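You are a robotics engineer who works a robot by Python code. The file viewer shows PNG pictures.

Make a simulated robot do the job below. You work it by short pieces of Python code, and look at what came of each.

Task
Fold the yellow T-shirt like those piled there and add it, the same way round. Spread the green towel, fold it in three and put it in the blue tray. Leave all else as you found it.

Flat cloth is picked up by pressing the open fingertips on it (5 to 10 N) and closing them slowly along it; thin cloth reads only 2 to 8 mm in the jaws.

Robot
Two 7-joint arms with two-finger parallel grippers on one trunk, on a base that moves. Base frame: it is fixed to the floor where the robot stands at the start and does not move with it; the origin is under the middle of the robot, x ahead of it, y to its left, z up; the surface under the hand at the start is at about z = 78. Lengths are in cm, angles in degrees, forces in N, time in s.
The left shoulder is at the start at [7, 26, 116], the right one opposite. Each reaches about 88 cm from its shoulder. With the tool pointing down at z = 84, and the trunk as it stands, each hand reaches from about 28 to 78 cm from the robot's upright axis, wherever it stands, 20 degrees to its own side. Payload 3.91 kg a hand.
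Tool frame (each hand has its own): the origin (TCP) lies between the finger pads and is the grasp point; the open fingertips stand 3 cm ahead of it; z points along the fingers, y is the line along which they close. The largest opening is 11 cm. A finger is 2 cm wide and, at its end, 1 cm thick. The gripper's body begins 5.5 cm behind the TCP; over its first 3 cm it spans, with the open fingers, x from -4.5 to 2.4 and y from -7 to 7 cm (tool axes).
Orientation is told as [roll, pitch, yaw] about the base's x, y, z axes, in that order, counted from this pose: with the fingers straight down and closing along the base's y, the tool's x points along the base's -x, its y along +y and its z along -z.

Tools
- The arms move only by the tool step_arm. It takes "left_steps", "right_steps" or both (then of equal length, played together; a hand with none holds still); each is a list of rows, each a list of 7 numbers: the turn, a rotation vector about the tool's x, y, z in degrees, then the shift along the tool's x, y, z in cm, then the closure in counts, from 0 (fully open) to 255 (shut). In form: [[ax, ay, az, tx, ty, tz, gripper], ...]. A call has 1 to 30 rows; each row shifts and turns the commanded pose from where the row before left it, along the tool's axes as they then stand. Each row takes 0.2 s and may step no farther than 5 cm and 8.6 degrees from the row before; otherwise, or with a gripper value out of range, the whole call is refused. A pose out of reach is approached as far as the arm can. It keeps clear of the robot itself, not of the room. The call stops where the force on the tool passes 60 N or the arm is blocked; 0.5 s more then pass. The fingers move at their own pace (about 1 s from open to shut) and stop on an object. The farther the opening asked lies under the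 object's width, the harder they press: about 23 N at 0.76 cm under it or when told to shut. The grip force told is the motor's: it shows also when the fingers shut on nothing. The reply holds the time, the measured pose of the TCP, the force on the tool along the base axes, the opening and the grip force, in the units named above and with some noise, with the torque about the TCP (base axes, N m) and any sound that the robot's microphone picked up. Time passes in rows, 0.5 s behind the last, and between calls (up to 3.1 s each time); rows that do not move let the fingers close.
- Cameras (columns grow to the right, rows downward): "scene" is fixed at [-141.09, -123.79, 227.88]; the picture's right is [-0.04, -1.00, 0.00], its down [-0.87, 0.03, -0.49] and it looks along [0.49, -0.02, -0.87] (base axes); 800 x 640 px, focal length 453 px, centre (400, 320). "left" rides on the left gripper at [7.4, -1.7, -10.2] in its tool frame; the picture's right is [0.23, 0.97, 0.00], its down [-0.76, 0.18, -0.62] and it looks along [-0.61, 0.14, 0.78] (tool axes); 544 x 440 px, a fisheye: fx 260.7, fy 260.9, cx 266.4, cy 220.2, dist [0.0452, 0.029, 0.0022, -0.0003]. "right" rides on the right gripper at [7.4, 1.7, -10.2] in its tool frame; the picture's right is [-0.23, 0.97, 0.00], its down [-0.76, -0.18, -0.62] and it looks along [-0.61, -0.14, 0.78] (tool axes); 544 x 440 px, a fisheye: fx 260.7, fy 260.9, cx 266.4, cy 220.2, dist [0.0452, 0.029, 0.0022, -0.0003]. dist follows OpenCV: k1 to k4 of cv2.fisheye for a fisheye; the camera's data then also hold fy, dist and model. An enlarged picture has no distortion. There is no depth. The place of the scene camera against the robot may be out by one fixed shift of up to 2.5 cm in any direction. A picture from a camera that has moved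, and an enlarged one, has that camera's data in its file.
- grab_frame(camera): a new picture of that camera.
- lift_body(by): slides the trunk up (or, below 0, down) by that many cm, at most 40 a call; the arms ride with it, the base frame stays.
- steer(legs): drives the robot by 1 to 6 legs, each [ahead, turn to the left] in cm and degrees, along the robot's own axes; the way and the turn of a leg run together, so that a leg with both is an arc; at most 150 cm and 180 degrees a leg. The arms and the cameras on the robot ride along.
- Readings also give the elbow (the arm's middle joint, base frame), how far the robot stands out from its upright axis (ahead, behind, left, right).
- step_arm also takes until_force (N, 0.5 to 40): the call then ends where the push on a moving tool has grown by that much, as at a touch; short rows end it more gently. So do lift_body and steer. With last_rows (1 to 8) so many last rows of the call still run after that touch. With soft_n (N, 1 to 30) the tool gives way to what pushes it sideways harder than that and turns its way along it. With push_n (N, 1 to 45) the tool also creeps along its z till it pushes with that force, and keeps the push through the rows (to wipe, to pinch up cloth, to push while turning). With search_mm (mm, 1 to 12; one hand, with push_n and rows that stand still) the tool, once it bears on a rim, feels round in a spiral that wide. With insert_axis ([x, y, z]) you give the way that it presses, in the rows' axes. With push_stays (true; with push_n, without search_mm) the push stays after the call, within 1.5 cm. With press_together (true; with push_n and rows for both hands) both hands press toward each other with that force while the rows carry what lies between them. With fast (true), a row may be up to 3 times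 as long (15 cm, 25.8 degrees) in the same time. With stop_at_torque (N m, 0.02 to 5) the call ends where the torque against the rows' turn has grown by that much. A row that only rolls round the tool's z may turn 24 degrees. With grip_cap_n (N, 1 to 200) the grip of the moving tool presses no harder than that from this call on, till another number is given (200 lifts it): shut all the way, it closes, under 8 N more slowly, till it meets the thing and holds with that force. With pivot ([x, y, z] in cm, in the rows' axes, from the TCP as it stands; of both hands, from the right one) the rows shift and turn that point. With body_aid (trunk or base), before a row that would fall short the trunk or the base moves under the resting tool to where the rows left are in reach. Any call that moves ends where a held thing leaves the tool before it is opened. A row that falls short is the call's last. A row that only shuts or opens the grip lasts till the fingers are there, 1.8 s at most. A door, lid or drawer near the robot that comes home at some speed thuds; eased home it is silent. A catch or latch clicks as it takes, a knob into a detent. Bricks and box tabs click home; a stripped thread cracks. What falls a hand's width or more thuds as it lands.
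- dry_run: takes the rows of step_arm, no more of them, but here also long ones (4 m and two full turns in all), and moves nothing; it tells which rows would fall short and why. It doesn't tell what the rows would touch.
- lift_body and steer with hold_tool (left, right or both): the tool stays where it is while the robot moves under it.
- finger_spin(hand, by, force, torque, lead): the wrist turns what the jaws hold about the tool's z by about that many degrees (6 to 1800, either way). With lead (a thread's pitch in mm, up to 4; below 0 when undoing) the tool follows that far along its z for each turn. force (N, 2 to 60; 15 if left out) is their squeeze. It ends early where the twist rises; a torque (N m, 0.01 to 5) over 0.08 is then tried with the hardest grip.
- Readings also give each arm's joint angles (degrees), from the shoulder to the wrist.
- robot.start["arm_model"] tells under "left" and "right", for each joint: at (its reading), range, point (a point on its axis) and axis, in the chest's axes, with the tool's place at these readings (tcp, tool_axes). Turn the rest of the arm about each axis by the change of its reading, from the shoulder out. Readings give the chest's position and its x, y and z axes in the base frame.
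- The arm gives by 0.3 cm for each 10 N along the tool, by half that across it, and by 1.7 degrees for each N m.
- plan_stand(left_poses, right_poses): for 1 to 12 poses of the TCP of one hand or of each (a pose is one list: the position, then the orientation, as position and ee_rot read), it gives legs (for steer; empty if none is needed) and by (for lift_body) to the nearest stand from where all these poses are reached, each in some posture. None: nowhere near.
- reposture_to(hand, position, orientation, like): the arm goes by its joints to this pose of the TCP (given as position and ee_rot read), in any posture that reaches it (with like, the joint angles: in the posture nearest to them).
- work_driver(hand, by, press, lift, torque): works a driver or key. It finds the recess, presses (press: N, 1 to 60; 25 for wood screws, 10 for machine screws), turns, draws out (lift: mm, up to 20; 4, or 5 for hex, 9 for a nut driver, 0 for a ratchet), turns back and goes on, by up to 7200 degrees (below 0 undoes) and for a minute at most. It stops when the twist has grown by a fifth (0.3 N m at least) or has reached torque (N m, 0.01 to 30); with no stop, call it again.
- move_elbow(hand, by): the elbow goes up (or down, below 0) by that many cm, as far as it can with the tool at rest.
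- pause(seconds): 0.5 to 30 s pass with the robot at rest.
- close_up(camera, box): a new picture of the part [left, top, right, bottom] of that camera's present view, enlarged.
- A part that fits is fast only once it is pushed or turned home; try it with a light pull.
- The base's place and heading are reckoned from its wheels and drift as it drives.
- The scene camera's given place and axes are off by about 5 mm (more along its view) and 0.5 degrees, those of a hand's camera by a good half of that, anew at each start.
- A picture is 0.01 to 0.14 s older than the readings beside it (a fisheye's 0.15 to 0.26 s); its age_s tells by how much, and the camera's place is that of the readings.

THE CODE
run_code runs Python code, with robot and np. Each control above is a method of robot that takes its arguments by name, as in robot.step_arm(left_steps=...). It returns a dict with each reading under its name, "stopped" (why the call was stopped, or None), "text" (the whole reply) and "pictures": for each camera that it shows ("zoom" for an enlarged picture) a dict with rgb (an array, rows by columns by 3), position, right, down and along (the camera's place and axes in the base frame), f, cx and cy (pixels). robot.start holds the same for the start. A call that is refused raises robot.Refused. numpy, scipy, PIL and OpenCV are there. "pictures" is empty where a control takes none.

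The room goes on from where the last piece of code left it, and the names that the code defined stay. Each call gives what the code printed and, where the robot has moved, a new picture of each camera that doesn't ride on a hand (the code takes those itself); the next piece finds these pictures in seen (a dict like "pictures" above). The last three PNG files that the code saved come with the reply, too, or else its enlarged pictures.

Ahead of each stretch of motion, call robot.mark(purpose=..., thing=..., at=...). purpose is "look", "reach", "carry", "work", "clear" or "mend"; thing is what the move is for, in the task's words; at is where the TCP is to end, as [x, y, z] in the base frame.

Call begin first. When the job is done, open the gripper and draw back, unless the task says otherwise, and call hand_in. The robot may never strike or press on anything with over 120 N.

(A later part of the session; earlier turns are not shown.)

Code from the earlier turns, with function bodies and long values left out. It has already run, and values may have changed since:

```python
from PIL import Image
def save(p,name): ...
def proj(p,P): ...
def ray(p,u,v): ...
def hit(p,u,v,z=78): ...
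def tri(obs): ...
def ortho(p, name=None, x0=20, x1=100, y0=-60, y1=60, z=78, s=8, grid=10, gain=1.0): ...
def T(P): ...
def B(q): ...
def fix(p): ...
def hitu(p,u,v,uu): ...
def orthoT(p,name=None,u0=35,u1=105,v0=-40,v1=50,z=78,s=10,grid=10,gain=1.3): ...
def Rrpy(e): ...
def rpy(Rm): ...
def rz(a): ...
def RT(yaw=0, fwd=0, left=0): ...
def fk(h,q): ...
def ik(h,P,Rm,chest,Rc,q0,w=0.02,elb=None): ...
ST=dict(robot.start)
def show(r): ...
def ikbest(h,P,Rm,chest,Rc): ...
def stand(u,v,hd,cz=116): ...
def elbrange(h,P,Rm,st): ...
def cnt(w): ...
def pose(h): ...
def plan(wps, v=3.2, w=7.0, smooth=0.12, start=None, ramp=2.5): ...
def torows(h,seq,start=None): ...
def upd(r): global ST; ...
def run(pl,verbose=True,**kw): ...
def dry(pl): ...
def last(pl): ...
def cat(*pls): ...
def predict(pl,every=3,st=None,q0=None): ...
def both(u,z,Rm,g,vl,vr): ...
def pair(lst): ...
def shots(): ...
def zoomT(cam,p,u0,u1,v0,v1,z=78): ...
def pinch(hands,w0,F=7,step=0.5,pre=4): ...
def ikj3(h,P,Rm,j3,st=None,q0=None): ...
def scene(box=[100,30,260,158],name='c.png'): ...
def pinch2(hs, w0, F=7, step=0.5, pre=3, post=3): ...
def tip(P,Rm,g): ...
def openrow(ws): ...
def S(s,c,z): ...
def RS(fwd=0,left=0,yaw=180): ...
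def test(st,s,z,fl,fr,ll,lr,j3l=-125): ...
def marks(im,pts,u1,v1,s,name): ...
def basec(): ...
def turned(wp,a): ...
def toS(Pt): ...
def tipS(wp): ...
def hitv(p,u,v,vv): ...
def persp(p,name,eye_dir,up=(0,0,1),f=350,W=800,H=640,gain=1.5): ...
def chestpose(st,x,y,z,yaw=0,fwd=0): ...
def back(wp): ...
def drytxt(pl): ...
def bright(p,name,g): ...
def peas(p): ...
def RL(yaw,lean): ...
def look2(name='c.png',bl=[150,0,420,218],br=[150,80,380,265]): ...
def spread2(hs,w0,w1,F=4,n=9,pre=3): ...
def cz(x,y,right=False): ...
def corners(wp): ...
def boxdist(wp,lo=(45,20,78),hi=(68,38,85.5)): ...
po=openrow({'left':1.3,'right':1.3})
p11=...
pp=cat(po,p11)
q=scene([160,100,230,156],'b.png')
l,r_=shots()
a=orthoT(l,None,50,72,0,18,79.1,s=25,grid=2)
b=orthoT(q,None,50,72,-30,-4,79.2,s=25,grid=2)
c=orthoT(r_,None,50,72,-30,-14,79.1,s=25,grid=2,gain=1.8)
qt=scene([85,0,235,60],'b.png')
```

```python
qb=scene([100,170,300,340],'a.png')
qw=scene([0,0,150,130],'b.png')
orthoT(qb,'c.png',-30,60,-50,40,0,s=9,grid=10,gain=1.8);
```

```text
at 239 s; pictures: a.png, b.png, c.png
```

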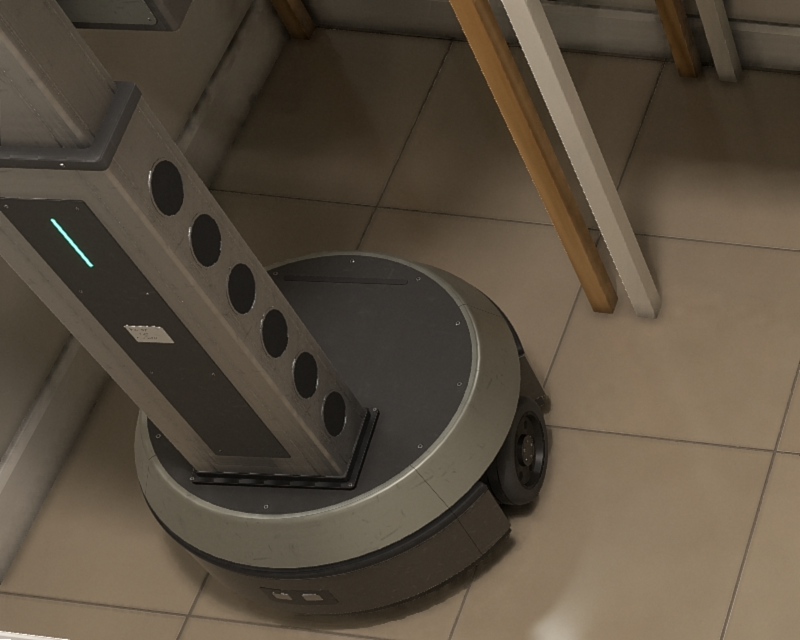

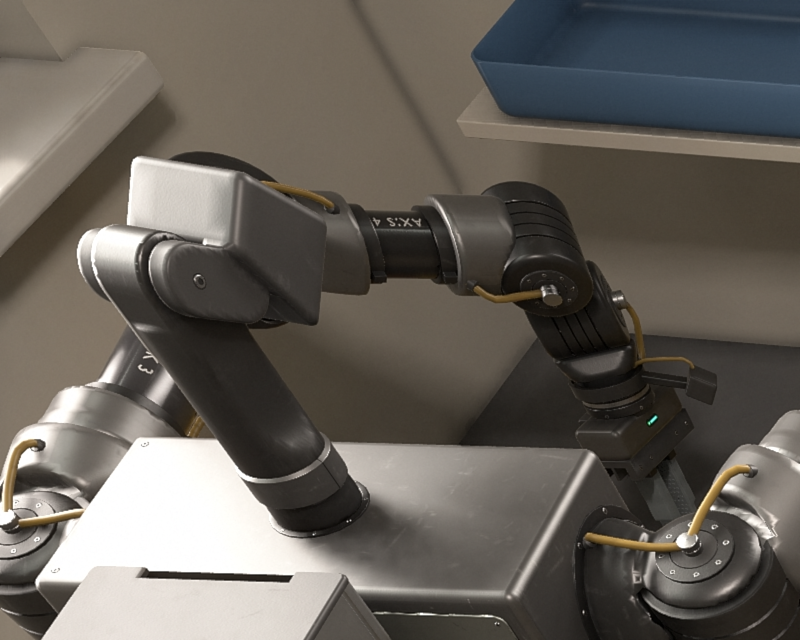

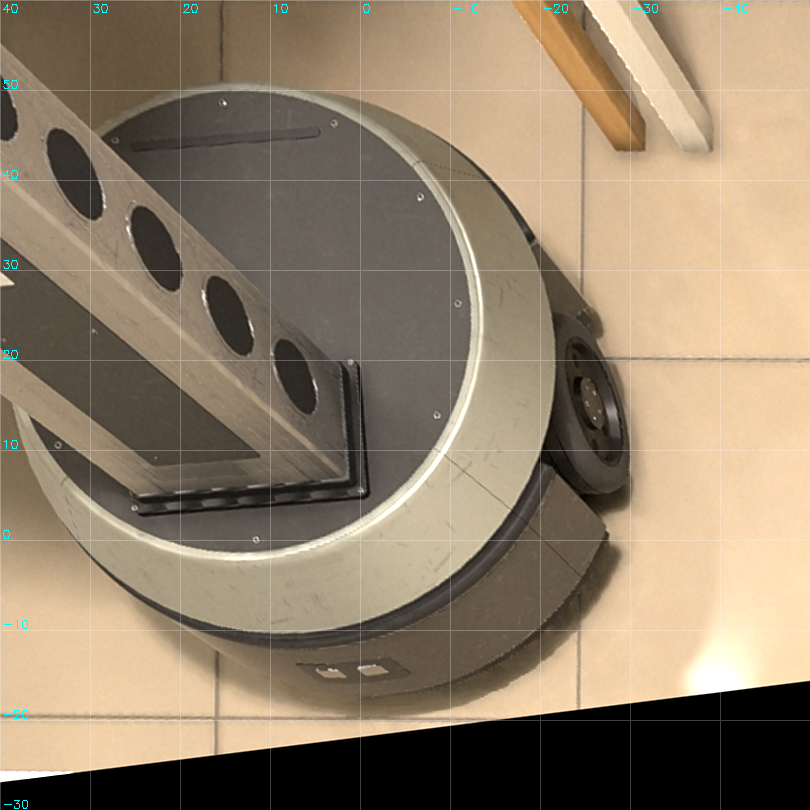

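```python
p12=plan({'left':[tip([65.2,12.2,82.6],RT(90,-5,0),2.2),tip([59.8,11.8,82.4],RT(90,0,2),4.2),tip([59.3,11.8,79.0],RT(90,0,2),4.2)],
          'right':[tip([67.4,-25.9,82.7],RT(90,-4),2.2),tip([63.0,-25.4,82.6],RT(90,4),4.2),tip([62.3,-25.3,79.3],RT(90,5),4.2)]},v=1.8,w=5,ramp=2,smooth=0.2)
robot.mark(purpose='reach',thing='green towel',at=list(map(float,p12['left'][-1][0])))
print(len(p12['left']));r=run(p12)
zl,zr=look2('a.png',[140,30,420,310],[130,60,400,330])
q=scene([170,100,230,148],'b.png')
```

```text
8
left T [59.25 11.62 81.92] rot [-0.1, -1.9, 80.8] F [0.4, -0.4, 0.0] w 4.2 0.0 elbT [ 49.49  29.48 119.3 ] q [100.2, 10.0, -120.3, 94.0, -62.8, 7.7, -101.7]
right T [ 62.02 -25.32  82.29] rot [-5.1, -0.2, 80.8] F [0.2, -0.2, 0.3] w 3.97 0.0 elbT [ 51.58 -44.55 119.8 ] q [102.6, 32.1, -123.2, 106.2, -60.4, -1.8, 76.7]
t 241.6 stopped None base [7.36, -5.87, -4.3] chest [7.11, -5.47, 114.13] [("left joints allow a turn about the tool's z of", [80.0, -280.0]), ("right joints allow a turn about the tool's z of", [100.0, -250.0])]
at 242 s; pictures: scene, a.png, b.png
```

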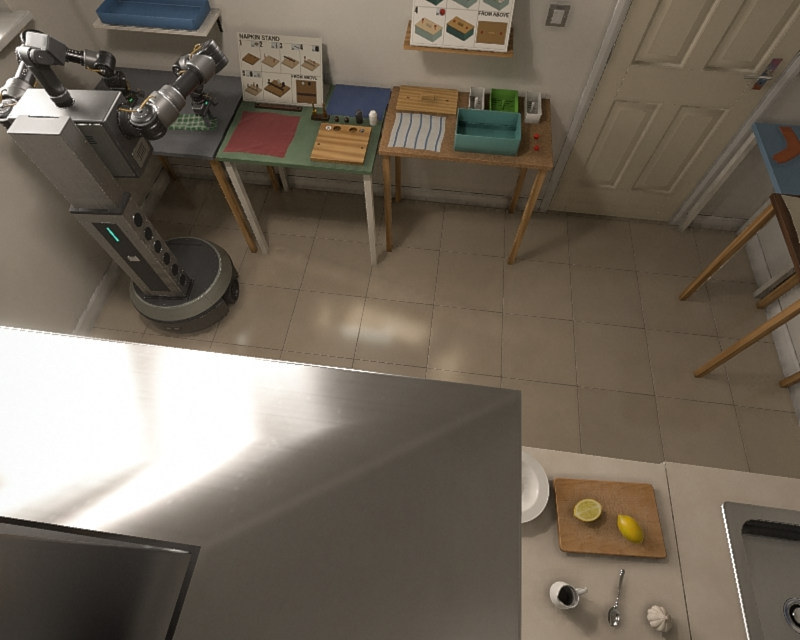

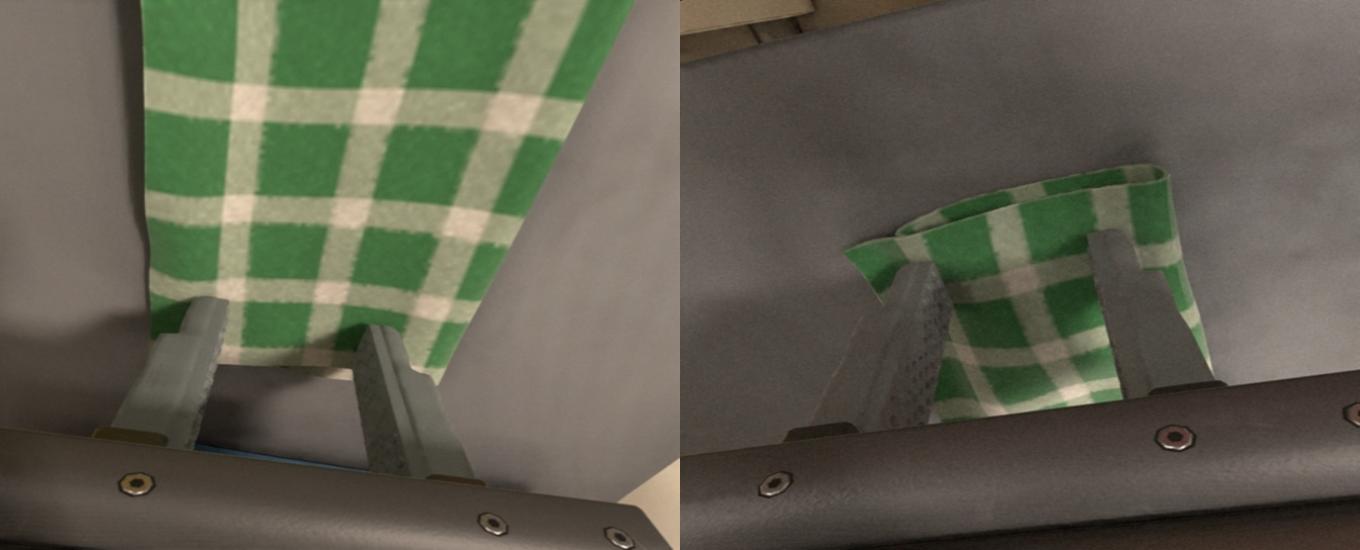

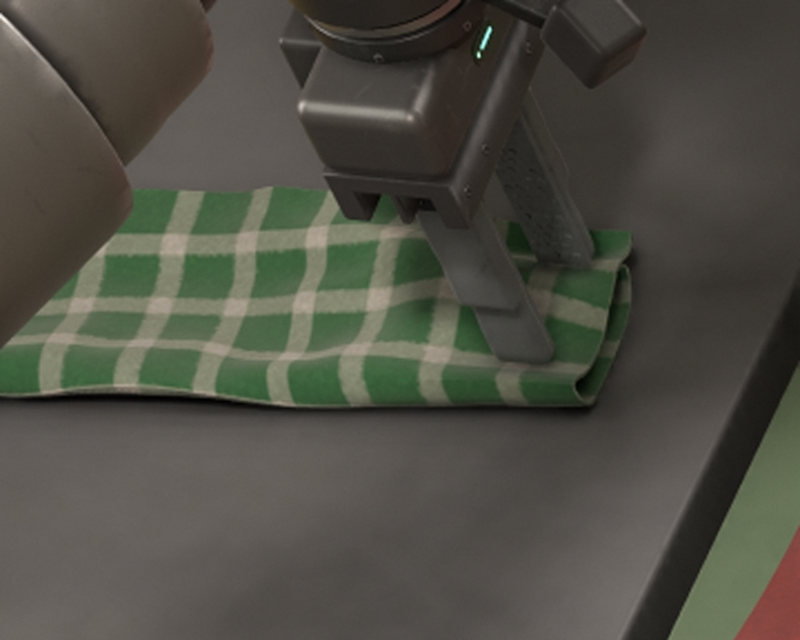

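```python
r=pinch2({'left':None,'right':None},4.1,F=7,pre=3)
zl,zr=look2('a.png',[160,60,380,280],[150,70,370,290])
q=scene([170,100,230,148],'b.png')
```

```text
left T [59.2  11.63 81.3 ] rot [-0.4, -2.0, 80.9] F [0.2, 0.3, 8.4] w 1.1 23.3 elbT [ 49.6  29.4 118.8] q [99.5, 9.9, -120.6, 93.5, -62.5, 6.9, -101.9]
right T [ 62.01 -25.27  81.42] rot [-5.0, -0.2, 80.8] F [-0.2, -0.6, 6.3] w 0.9 23.3 elbT [ 51.74 -44.32 119.  ] q [101.2, 31.8, -123.2, 105.1, -60.0, -2.3, 76.0]
t 246.0 stopped None base [7.36, -5.87, -4.3] chest [6.95, -5.45, 114.14] [('left_mean force', [0.38, -0.41, 5.84]), ('right_mean force', [-0.6, -0.28, 5.07]), ("left joints allow a turn about the tool's z of", [80.0, -280.0]), ("right joints allow a turn about the tool's z of", [100.0, -250.0])]
at 246 s; pictures: scene, a.png, b.png
```

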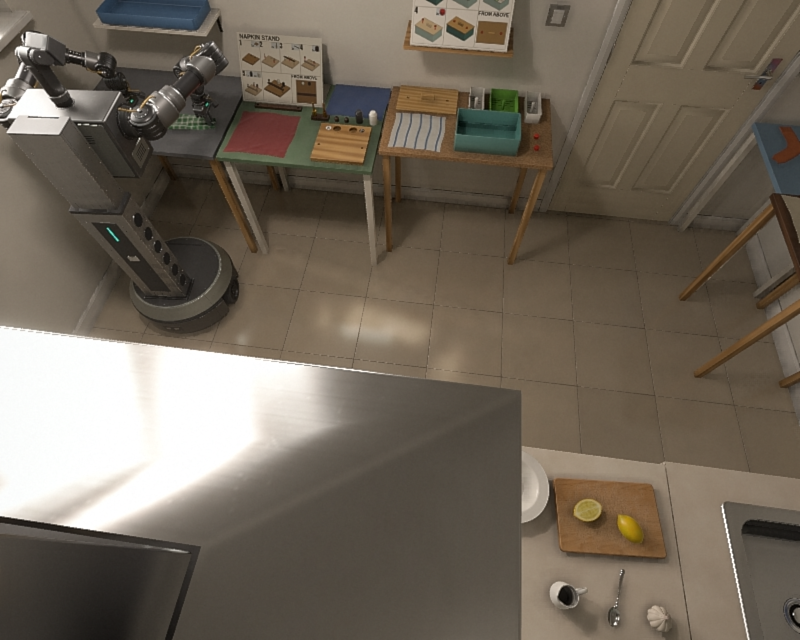

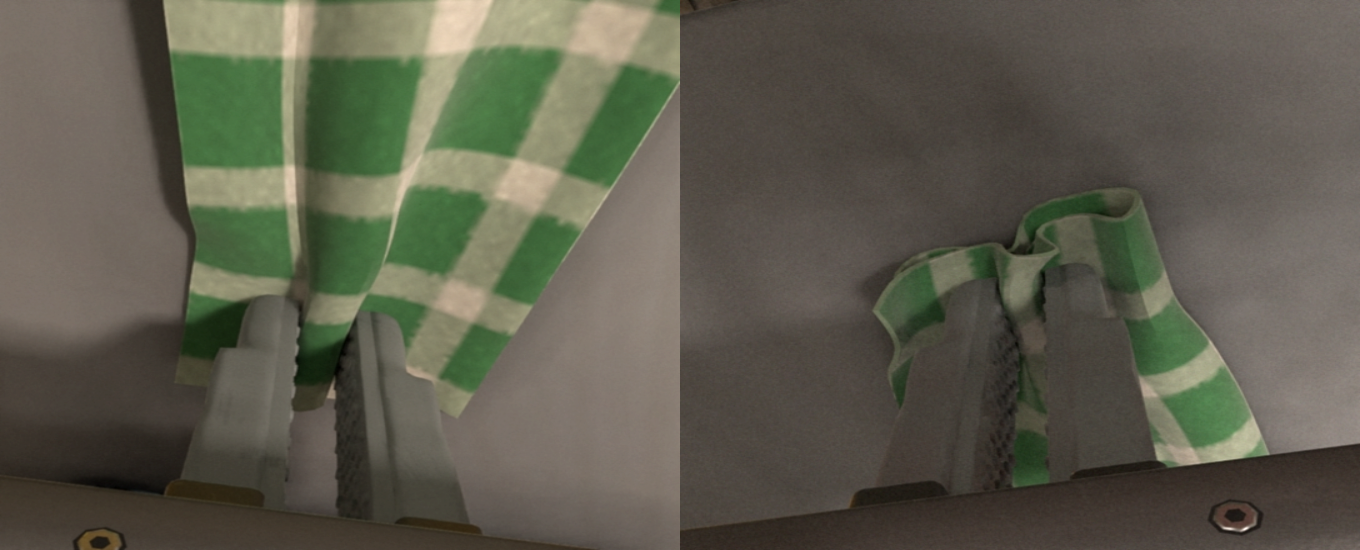

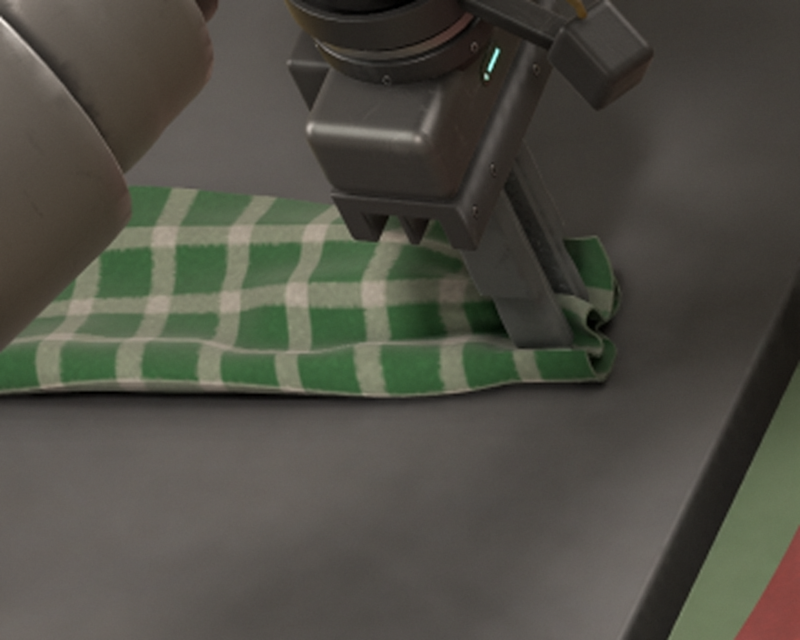

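```python
p13=plan({'left':[tip([59.5,11.2,82],RT(90,0,1),0),tip([60.3,10.2,87],RT(90,2,0),0),tip([60.5,10.2,93],RT(90,4,0),0)],
          'right':[tip([62,-24.8,82],RT(90,5),0),tip([61,-23.6,87],RT(90,4),0),tip([60.5,-23.6,93],RT(90,4),0)]},v=2.0,w=5,ramp=3,smooth=0.25)
predict(p13,4)
robot.mark(purpose='carry',thing='green towel',at=list(map(float,B([91.3,16.8,115.5]))))
r=run(p13)
l,r_=shots();bright(l,'a.png',1.3);bright(r_,'c.png',1.3)
q=scene([140,60,240,140],'b.png')
```

```text
l 0 [59.2 11.5 81.9] [ 100.   10. -120.   94.  -63.    8. -102.] err 0.0 elb [ 49.  29. 119.] wr [ 59.  11. 101.]
l 4 [60.  10.5 88.6] [ 107.   11. -116.   96.  -65.   13. -101.] err 0.0 elb [ 48.  30. 124.] wr [ 60.  10. 108.]
l 8 [60.3 10.2 95.4] [ 114.   12. -113.   98.  -68.   17. -100.] err 0.0 elb [ 47.  30. 128.] wr [ 59.  10. 114.]
l 9 [60.3 10.2 96. ] [ 114.   12. -113.   98.  -69.   17. -100.] err 0.0 elb [ 47.  30. 129.] wr [ 59.  10. 115.]
r 0 [ 62.  -25.2  82. ] [ 102.   32. -123.  105.  -60.   -2.   76.] err 0.0 elb [ 52. -44. 119.] wr [ 60. -25. 101.]
r 4 [ 61.1 -24.   88.6] [ 109.   31. -120.  110.  -65.    5.   81.] err 0.0 elb [ 51. -44. 124.] wr [ 60. -24. 108.]
r 8 [ 60.3 -23.6  95.4] [ 117.   32. -117.  112.  -70.   13.   83.] err 0.0 elb [ 49. -44. 128.] wr [ 59. -24. 114.]
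r 9 [ 60.3 -23.6  96. ] [ 118.   32. -117.  112.  -70.   14.   83.] err 0.0 elb [ 49. -44. 129.] wr [ 59. -24. 115.]
left T [60.41 10.2  95.66] rot [-3.5, 0.0, 80.8] F [0.7, -0.2, 0.0] w 1.0 22.9 elbT [ 46.94  30.18 128.2 ] q [113.7, 11.8, -112.3, 97.2, -69.4, 17.5, -100.1]
right T [ 60.25 -23.65  95.69] rot [-4.1, 0.3, 80.5] F [0.6, -0.2, -0.3] w 0.88 23.0 elbT [ 48.93 -44.48 128.3 ] q [117.4, 32.0, -116.1, 112.8, -70.9, 12.9, 83.6]
t 248.4 stopped None base [7.36, -5.87, -4.3] chest [7.08, -5.47, 114.09] [("left joints allow a turn about the tool's z of", [80.0, -270.0]), ("right joints allow a turn about the tool's z of", [90.0, -260.0])]
at 249 s; pictures: scene, a.png, c.png, b.png
```

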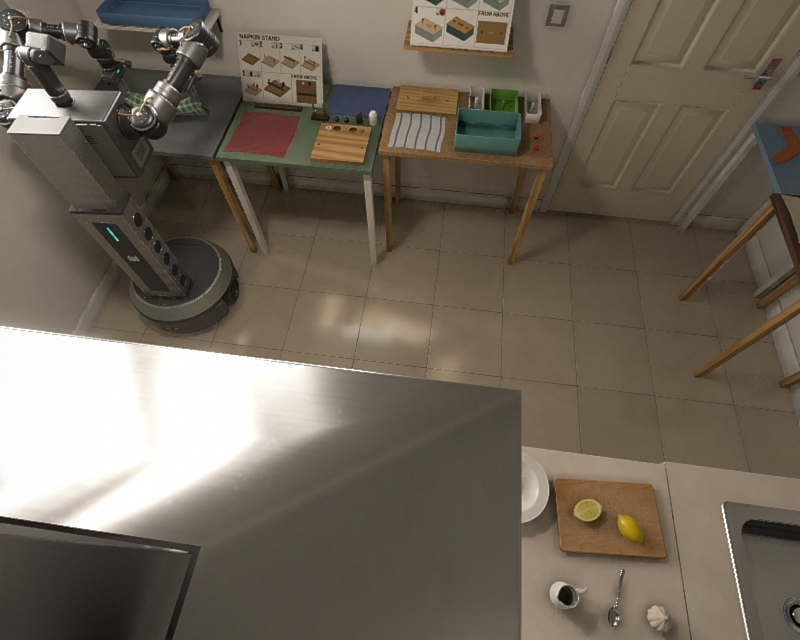

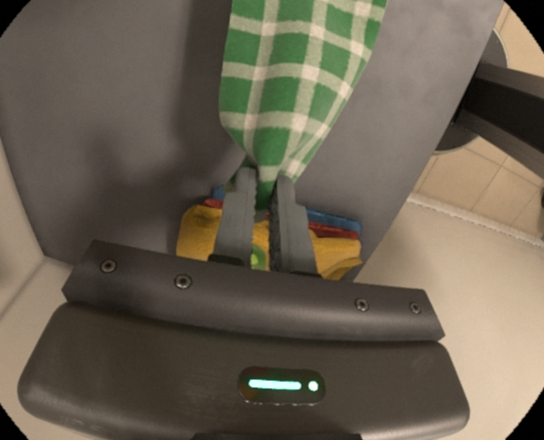

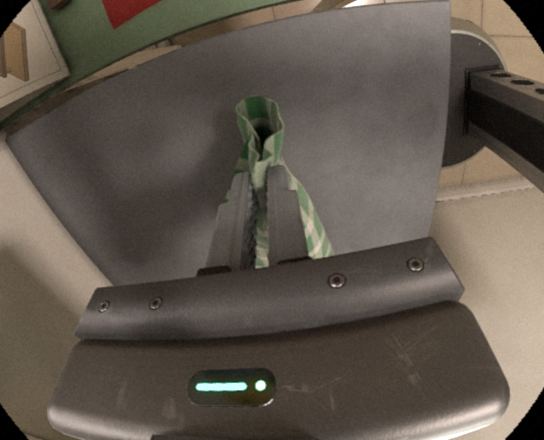

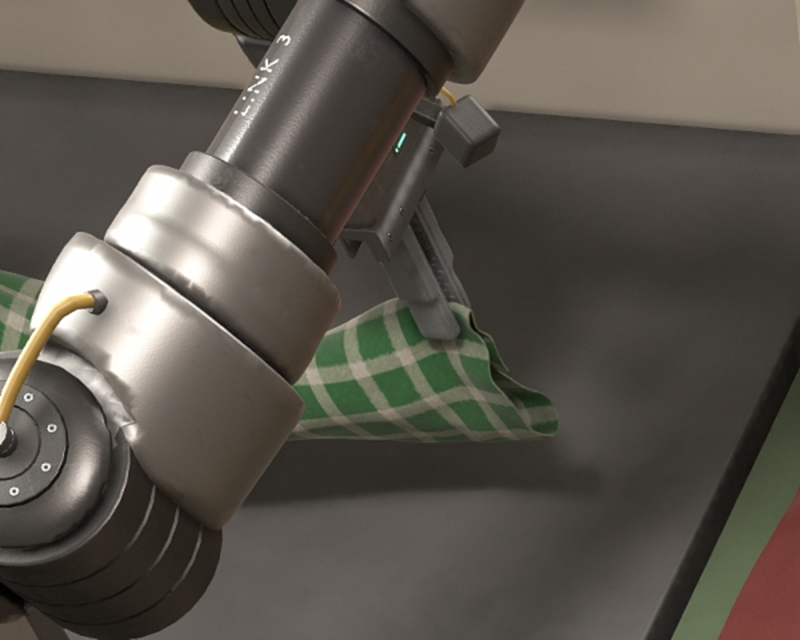

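```python
robot.mark(purpose='carry',thing='green towel',at=list(map(float,B([91.3,16.8,115.5]))))
r=upd(robot.lift_body(by=26));show(r)
p14=plan({'left':[tip([63,12,126],RT(90,5,0),0),tip([70.5,13.8,128.5],RT(90,6,0),0)],
          'right':[tip([63,-21.8,126],RT(90,5),0),tip([70.5,-20.0,128.5],RT(90,6),0)]},v=2.4,w=5,ramp=3,smooth=0.3)
dry(p14);predict(p14,4)
```

```text
left T [ 60.51  10.22 121.53] rot [-3.4, 0.0, 80.8] F [0.6, -0.3, -0.2] w 1.0 22.5 elbT [ 46.86  30.07 154.3 ] q [114.2, 11.6, -113.1, 97.2, -68.6, 17.9, -100.0]
right T [ 60.37 -23.66 121.55] rot [-4.1, 0.3, 80.5] F [0.4, -0.2, 0.0] w 0.88 23.0 elbT [ 48.91 -44.38 154.5 ] q [117.9, 31.7, -116.9, 112.7, -70.2, 13.1, 83.6]
t 252.6 stopped None base [7.36, -5.87, -4.3] chest [7.14, -5.48, 139.95] []
9 rows: every row is in reach
l 0 [ 60.7  10.4 122.2] [ 115.   12. -113.   97.  -69.   19. -101.] err 0.0 elb [ 47.  30. 155.] wr [ 60.  10. 141.]
l 4 [ 64.2  12.3 129.1] [ 121.   11. -114.   87.  -72.   27. -110.] err 0.0 elb [ 45.  30. 158.] wr [ 62.  12. 148.]
l 8 [ 70.2  13.8 131.5] [ 122.    5. -122.   67.  -72.   35. -124.] err 0.0 elb [ 46.  26. 158.] wr [ 68.  14. 150.]
r 0 [ 60.6 -23.5 122.2] [ 119.   31. -117.  112.  -71.   14.   83.] err 0.0 elb [ 49. -44. 155.] wr [ 59. -23. 141.]
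r 4 [ 64.2 -21.5 129.1] [ 124.   26. -116.  101.  -74.   23.   76.] err 0.0 elb [ 48. -41. 159.] wr [ 62. -22. 148.]
r 8 [ 70.2 -20.  131.5] [ 124.   19. -120.   82.  -75.   29.   65.] err 0.0 elb [ 49. -36. 159.] wr [ 68. -20. 150.]
at 253 s; pictures: scene
```

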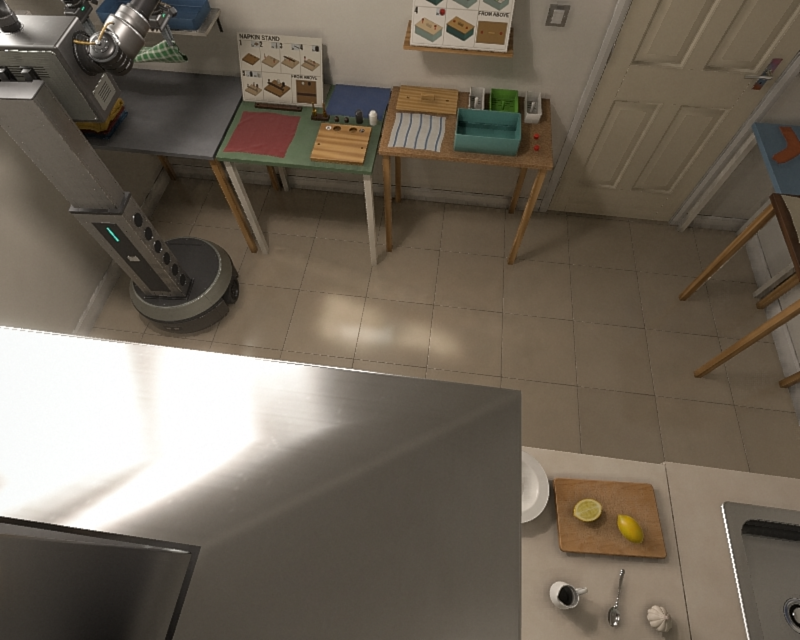

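```python
lA,rA=shots()
r=run(p14)
lB,rB=shots()
Image.fromarray(np.clip(np.vstack([np.hstack([lA['rgb'],rA['rgb']]),np.hstack([lB['rgb'],rB['rgb']])])*1.3,0,255).astype(np.uint8)).save('a.png')
q=scene([100,0,240,100],'b.png')
```

```text
left T [ 70.04  13.81 131.61] rot [-6.2, -0.1, 80.6] F [0.4, 0.3, 0.0] w 1.01 23.2 elbT [ 45.23  25.75 159.2 ] q [122.9, 4.8, -124.5, 69.0, -69.0, 36.3, -122.2]
right T [ 70.15 -19.93 131.52] rot [-6.0, -0.2, 80.6] F [0.1, 0.0, -0.1] w 0.88 23.0 elbT [ 48.87 -36.08 159.9 ] q [125.0, 18.1, -122.2, 82.4, -71.9, 29.9, 66.3]
t 255.3 stopped None base [7.36, -5.87, -4.3] chest [7.1, -5.46, 140.1] [("left joints allow a turn about the tool's z of", [60.0, -300.0]), ("right joints allow a turn about the tool's z of", [110.0, -250.0])]
at 256 s; pictures: scene, a.png, b.png
```

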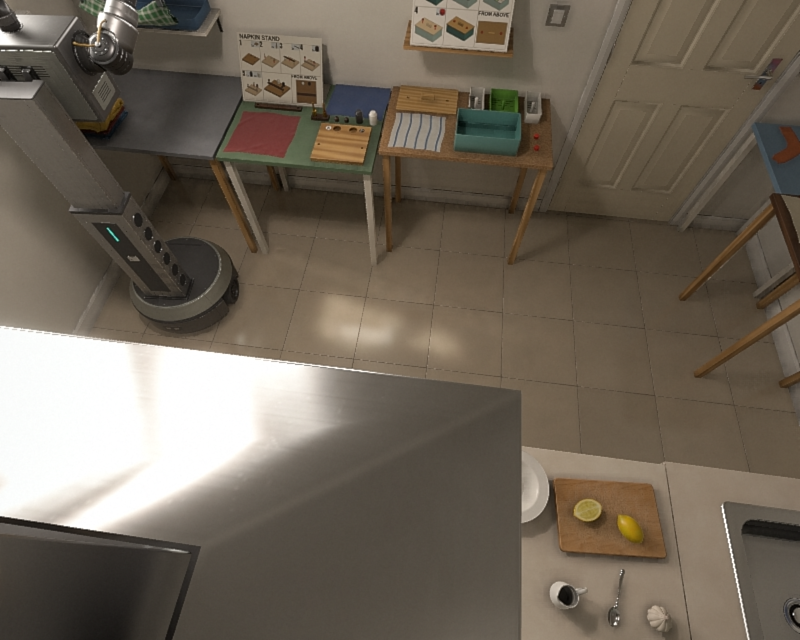

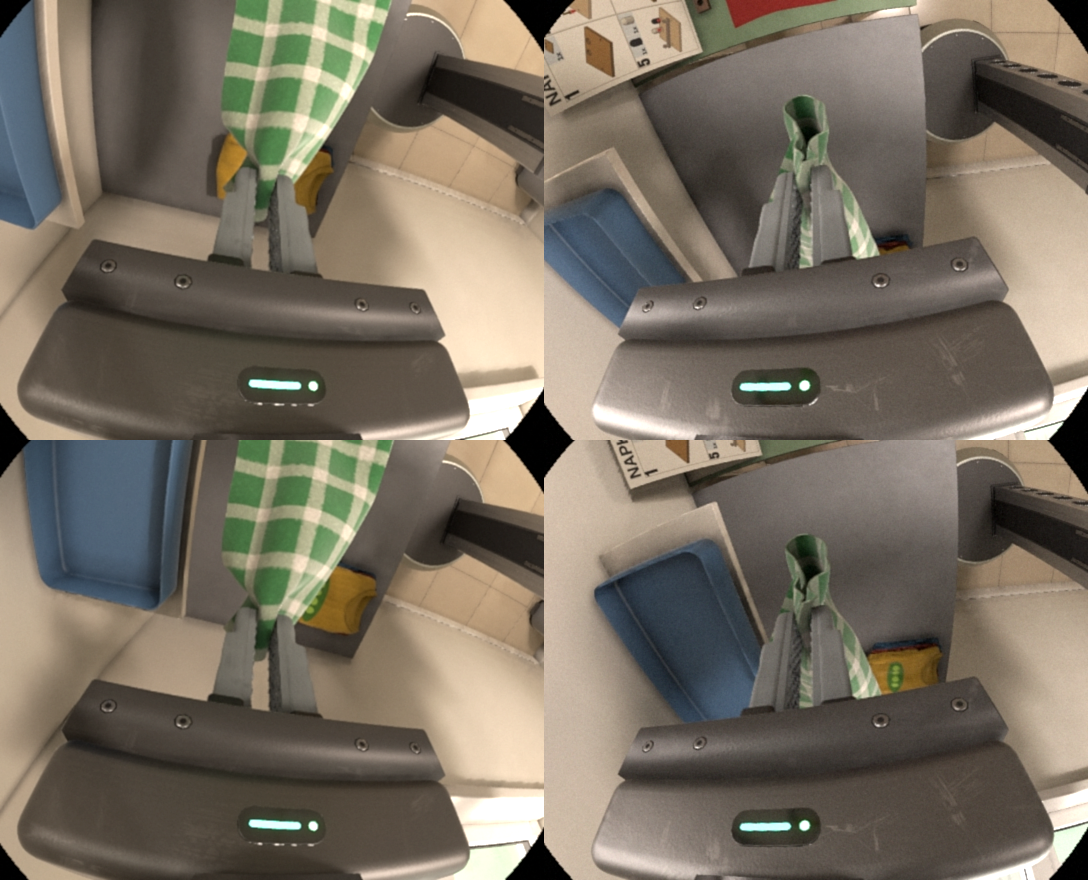

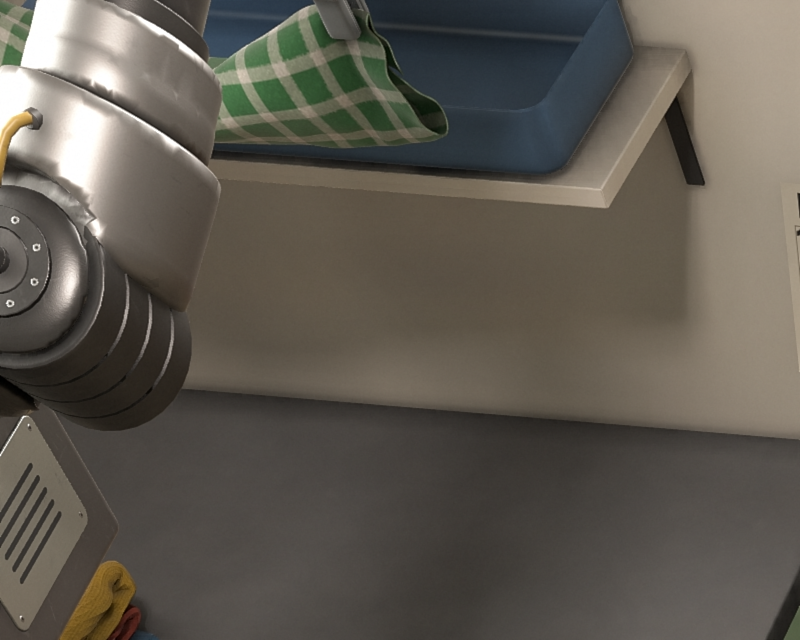

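```python
def row(z): return np.hstack([orthoT(p,None,76,106,-32,30,z,s=8,grid=4,gain=1.5) for p in (lB,rB,qt)])
Image.fromarray(np.vstack([row(116.7),row(112.0)])).save('a.png')
def row2(z): return np.hstack([orthoT(p,None,76,106,-32,30,z,s=8,grid=4,gain=1.5) for p in (lA,rA)])
Image.fromarray(np.vstack([row2(116.7),row2(112.0)])).save('b.png')
# shelf front corners
print('shelf R',[np.round(T(x),1) if i==0 else x for i,x in enumerate(tri([(rA,612-544,148),(rB,716-544,503-440),(qt,645,178)]))])
print('shelf L',[np.round(T(x),1) if i==0 else x for i,x in enumerate(tri([(lA,76,227),(lB,182,617-440),(qt,42,131)]))])
```

```text
shelf R [array([ 82. , -28.1, 110.9]), [0.3, 0.43, 0.71]]
shelf L [array([ 81.5,  25.2, 112.2]), [0.23, 0.41, 0.64]]
at 256 s; pictures: a.png, b.png
```

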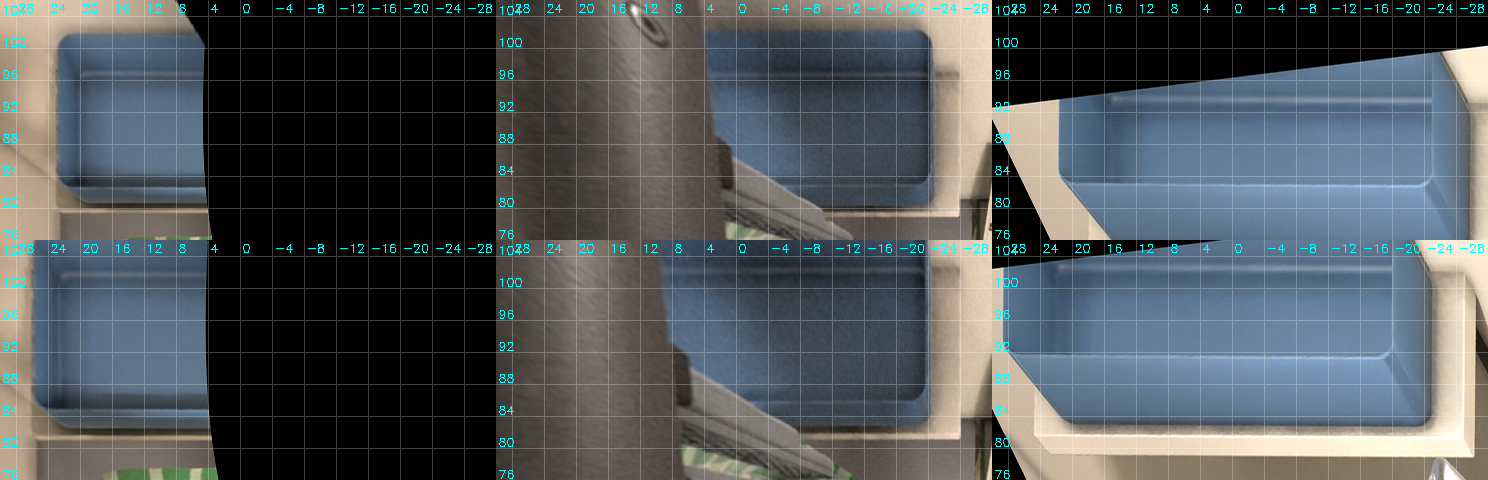

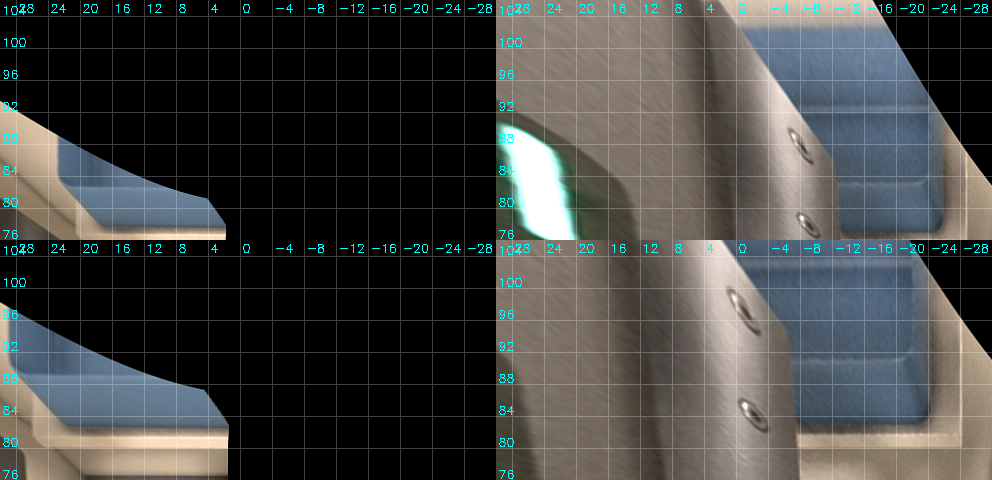

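```python
robot.mark(purpose='carry',thing='green towel',at=list(map(float,B([91.6,17.6,115.8]))))
r=upd(robot.steer(legs=[[17.5,0]]));show(r)
lC,rC=shots()
Image.fromarray(np.clip(np.hstack([lC['rgb'],rC['rgb']])*1.3,0,255).astype(np.uint8)).save('a.png')
def row3(z): return np.hstack([orthoT(p,None,76,106,-32,30,z,s=11,grid=2,gain=1.6) for p in (lC,rC)])
Image.fromarray(np.vstack([row3(116.7),row3(112.4)])).save('b.png')
```

```text
left T [ 87.57  15.15 131.53] rot [-6.0, -0.1, 80.5] F [0.4, -0.5, 0.1] w 1.0 22.3 elbT [ 62.45  27.05 159.2 ] q [122.9, 4.7, -124.6, 68.7, -69.1, 36.5, -122.4]
right T [ 87.61 -18.6  131.44] rot [-5.8, -0.2, 80.4] F [0.6, -0.2, -0.1] w 0.88 22.5 elbT [ 65.97 -34.69 159.9 ] q [125.0, 18.1, -122.2, 82.2, -72.0, 30.1, 66.2]
t 257.8 stopped None base [24.08, -7.29, -4.3] chest [24.6, -6.81, 140.1] []
at 258 s; pictures: scene, a.png, b.png
```

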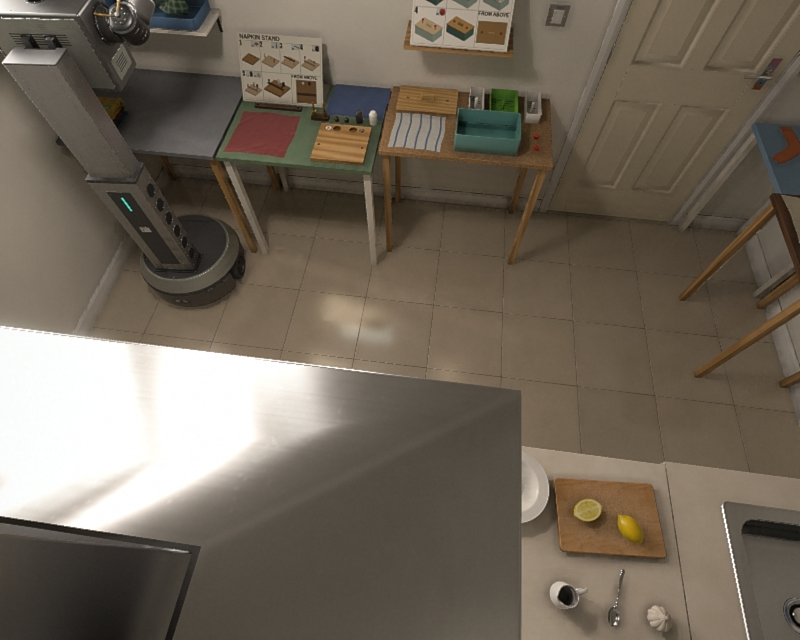

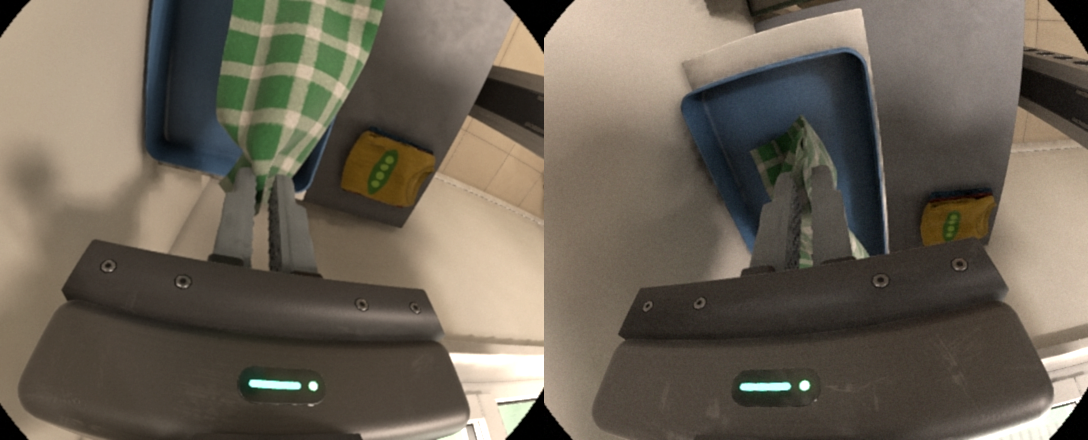

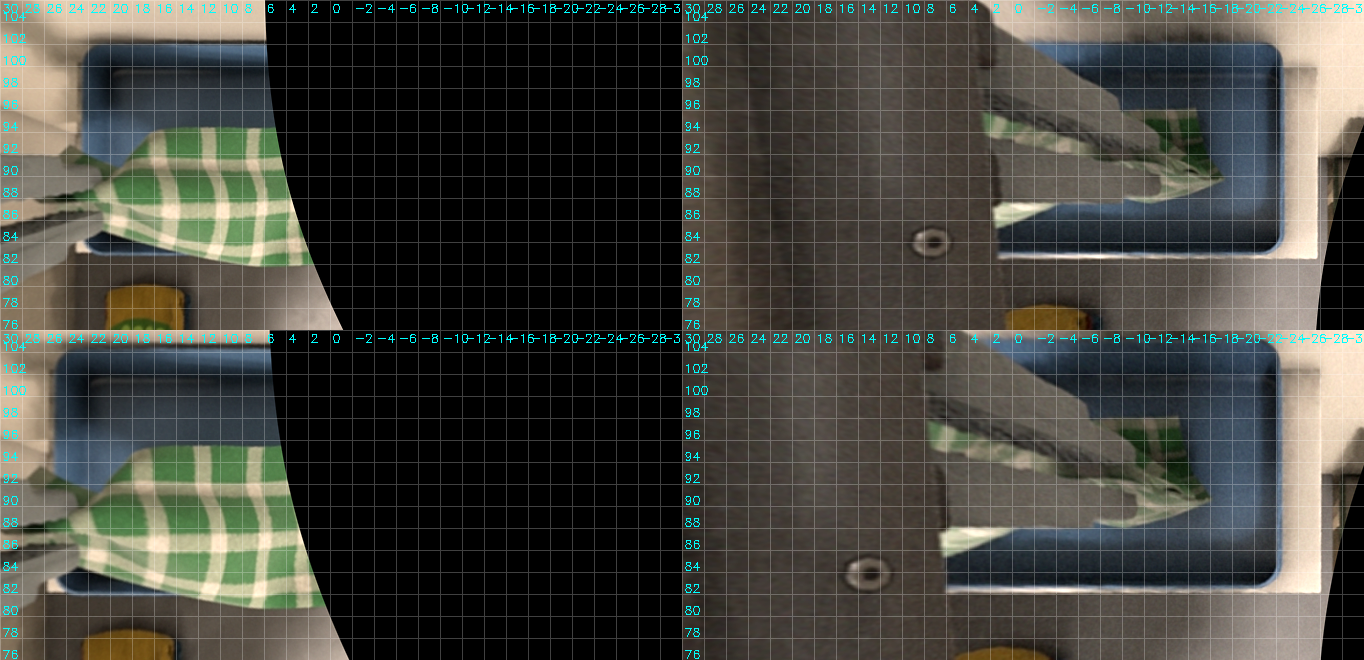

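```python
zr=robot.close_up(camera='right',box=[180,90,340,250])['pictures']['zoom'];bright(zr,'a.png',2.0)
zl=robot.close_up(camera='left',box=[180,70,360,250])['pictures']['zoom'];bright(zl,'c.png',1.4)
q=scene([135,0,215,50],'b.png')
```

```text
at 259 s; pictures: a.png, c.png, b.png
```

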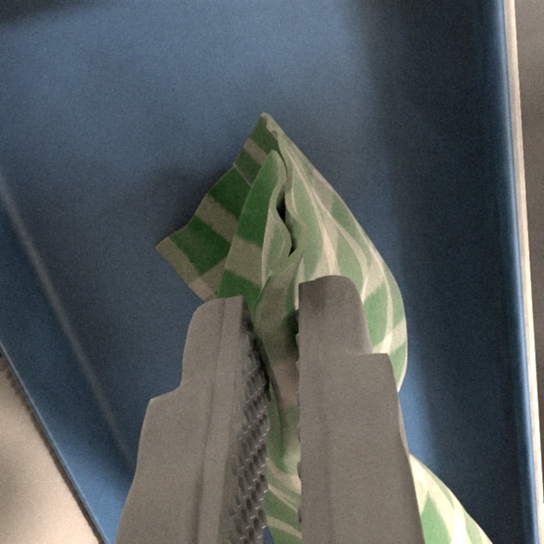

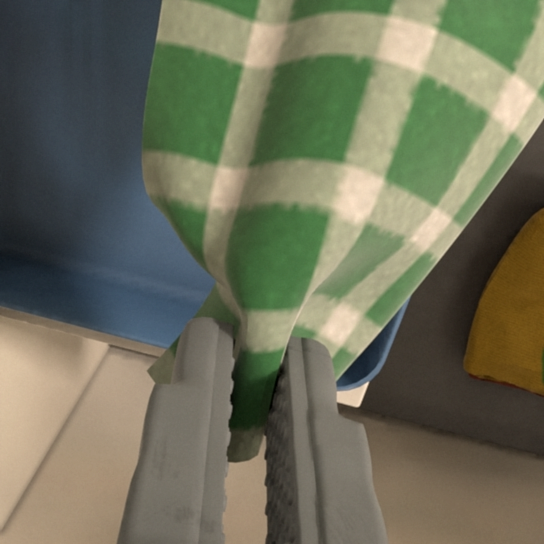

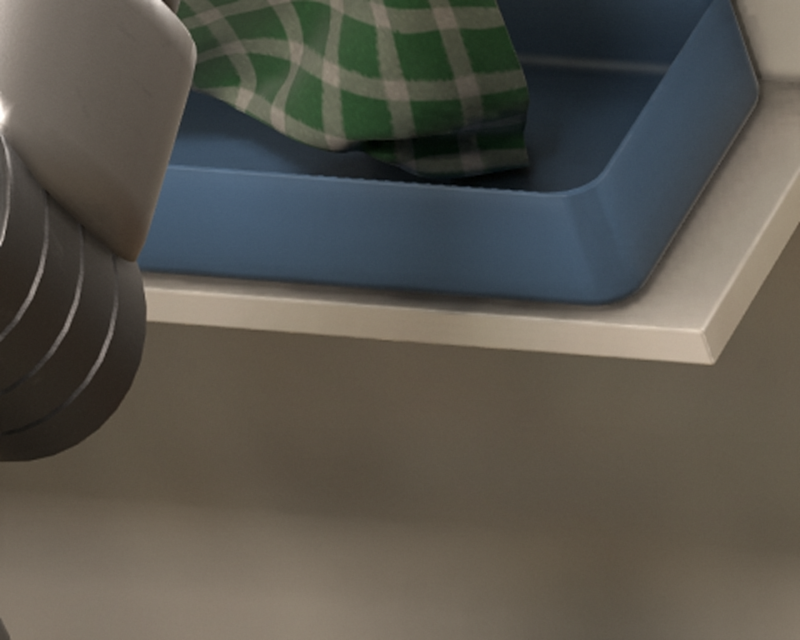

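```python
def tt(obs):
    X,e=tri(obs);return np.round(T(X),1),e
print('low',tt([(zr,265,113),(q,529,167)]),'alt',tt([(zr,265,113),(q,527,120)]),'corner?',tt([(zr,155,245),(q,529,167)]))
for nm,(x,y) in dict(low=(265,113),corner=(155,245),third=(275,150),bulge=(405,330)).items():
    print(nm,[np.round(T(hit(zr,x,y,z)),1).tolist() for z in (112.5,116,120,124)])
zr2=robot.close_up(camera='right',box=[195,105,295,205])['pictures']['zoom'];bright(zr2,'a.png',2.3)
q2=scene([150,0,200,32],'b.png');bright(q2,'b.png',1.8)
zl2=robot.close_up(camera='left',box=[170,0,420,200])['pictures']['zoom'];bright(zl2,'c.png',1.4)
```

```text
low (array([ 90.2, -18.3, 113.7]), [0.02, 0.02]) alt (array([ 89.8, -19.1, 115.9]), [0.21, 0.21]) corner? (array([ 97.4, -13.3, 109.8]), [0.61, 0.61])
low [[90.4, -17.9, 112.5], [89.7, -18.9, 116.0], [88.9, -20.0, 120.0], [88.1, -21.1, 124.0]]
corner [[96.1, -13.9, 112.5], [94.7, -15.3, 116.0], [93.1, -17.0, 120.0], [91.5, -18.7, 124.0]]
third [[90.4, -16.6, 112.5], [89.7, -17.7, 116.0], [88.9, -19.0, 120.0], [88.1, -20.3, 124.0]]
bulge [[86.9, -8.2, 112.5], [86.6, -10.4, 116.0], [86.3, -12.8, 120.0], [85.9, -15.3, 124.0]]
at 259 s; pictures: a.png, b.png, c.png
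```

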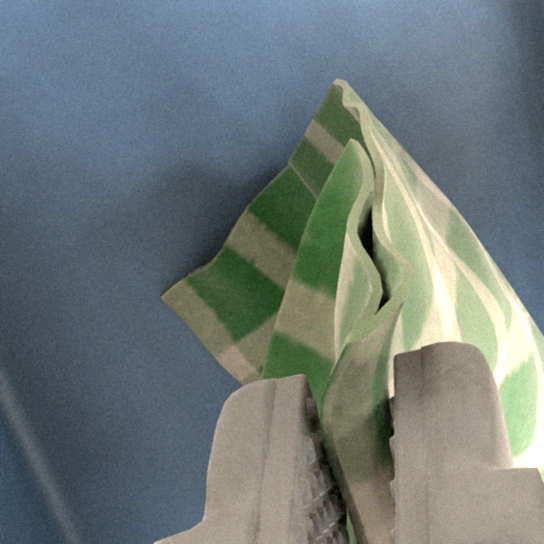

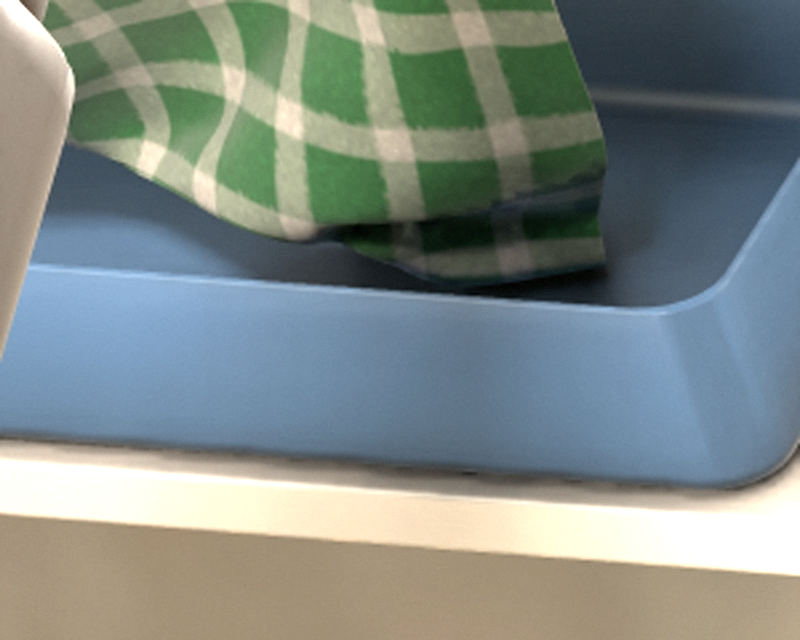

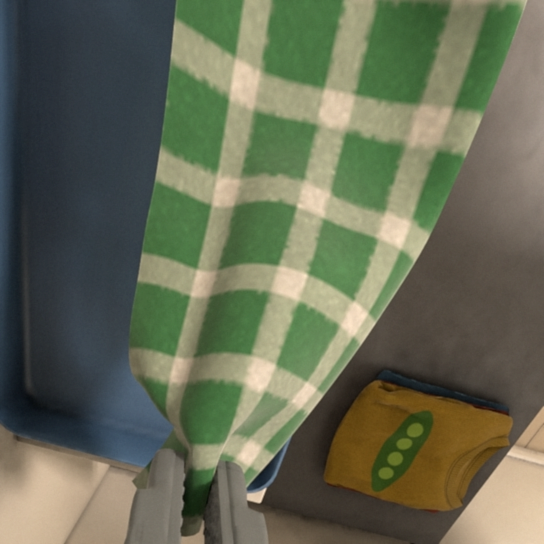

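```python
p15=plan({'left':[tip([87,15.2,136],RT(90,8,0),0),tip([81,14.5,140],RT(90,10,0),0)],
          'right':[tip([87.5,-18.8,136],RT(90,8),0),tip([82,-20.0,140.5],RT(90,10),0)]},v=2.4,w=5,ramp=3,smooth=0.3)
dry(p15);predict(p15,4)
```

```text
9 rows: every row is in reach
l 0 [ 87.5  15.2 132.2] [ 124.    5. -125.   69.  -69.   37. -123.] err 0.0 elb [ 63.  27. 160.] wr [ 85.  15. 151.]
l 4 [ 85.4  15.1 139.3] [ 131.    5. -123.   70.  -73.   41. -123.] err 0.0 elb [ 60.  27. 164.] wr [ 83.  15. 158.]
l 8 [ 80.5  14.5 143. ] [ 137.   10. -117.   83.  -75.   39. -116.] err 0.0 elb [ 56.  30. 167.] wr [ 77.  15. 162.]
r 0 [ 87.6 -18.6 132.1] [ 126.   18. -122.   82.  -72.   31.   66.] err 0.0 elb [ 66. -35. 160.] wr [ 86. -19. 151.]
r 4 [ 86.  -19.  139.4] [ 134.   18. -122.   82.  -77.   35.   63.] err 0.0 elb [ 63. -35. 164.] wr [ 83. -19. 158.]
r 8 [ 81.5 -20.  143.5] [ 140.   22. -118.   91.  -80.   36.   68.] err 0.0 elb [ 60. -38. 167.] wr [ 78. -20. 162.]
at 259 s; pictures: scene
```

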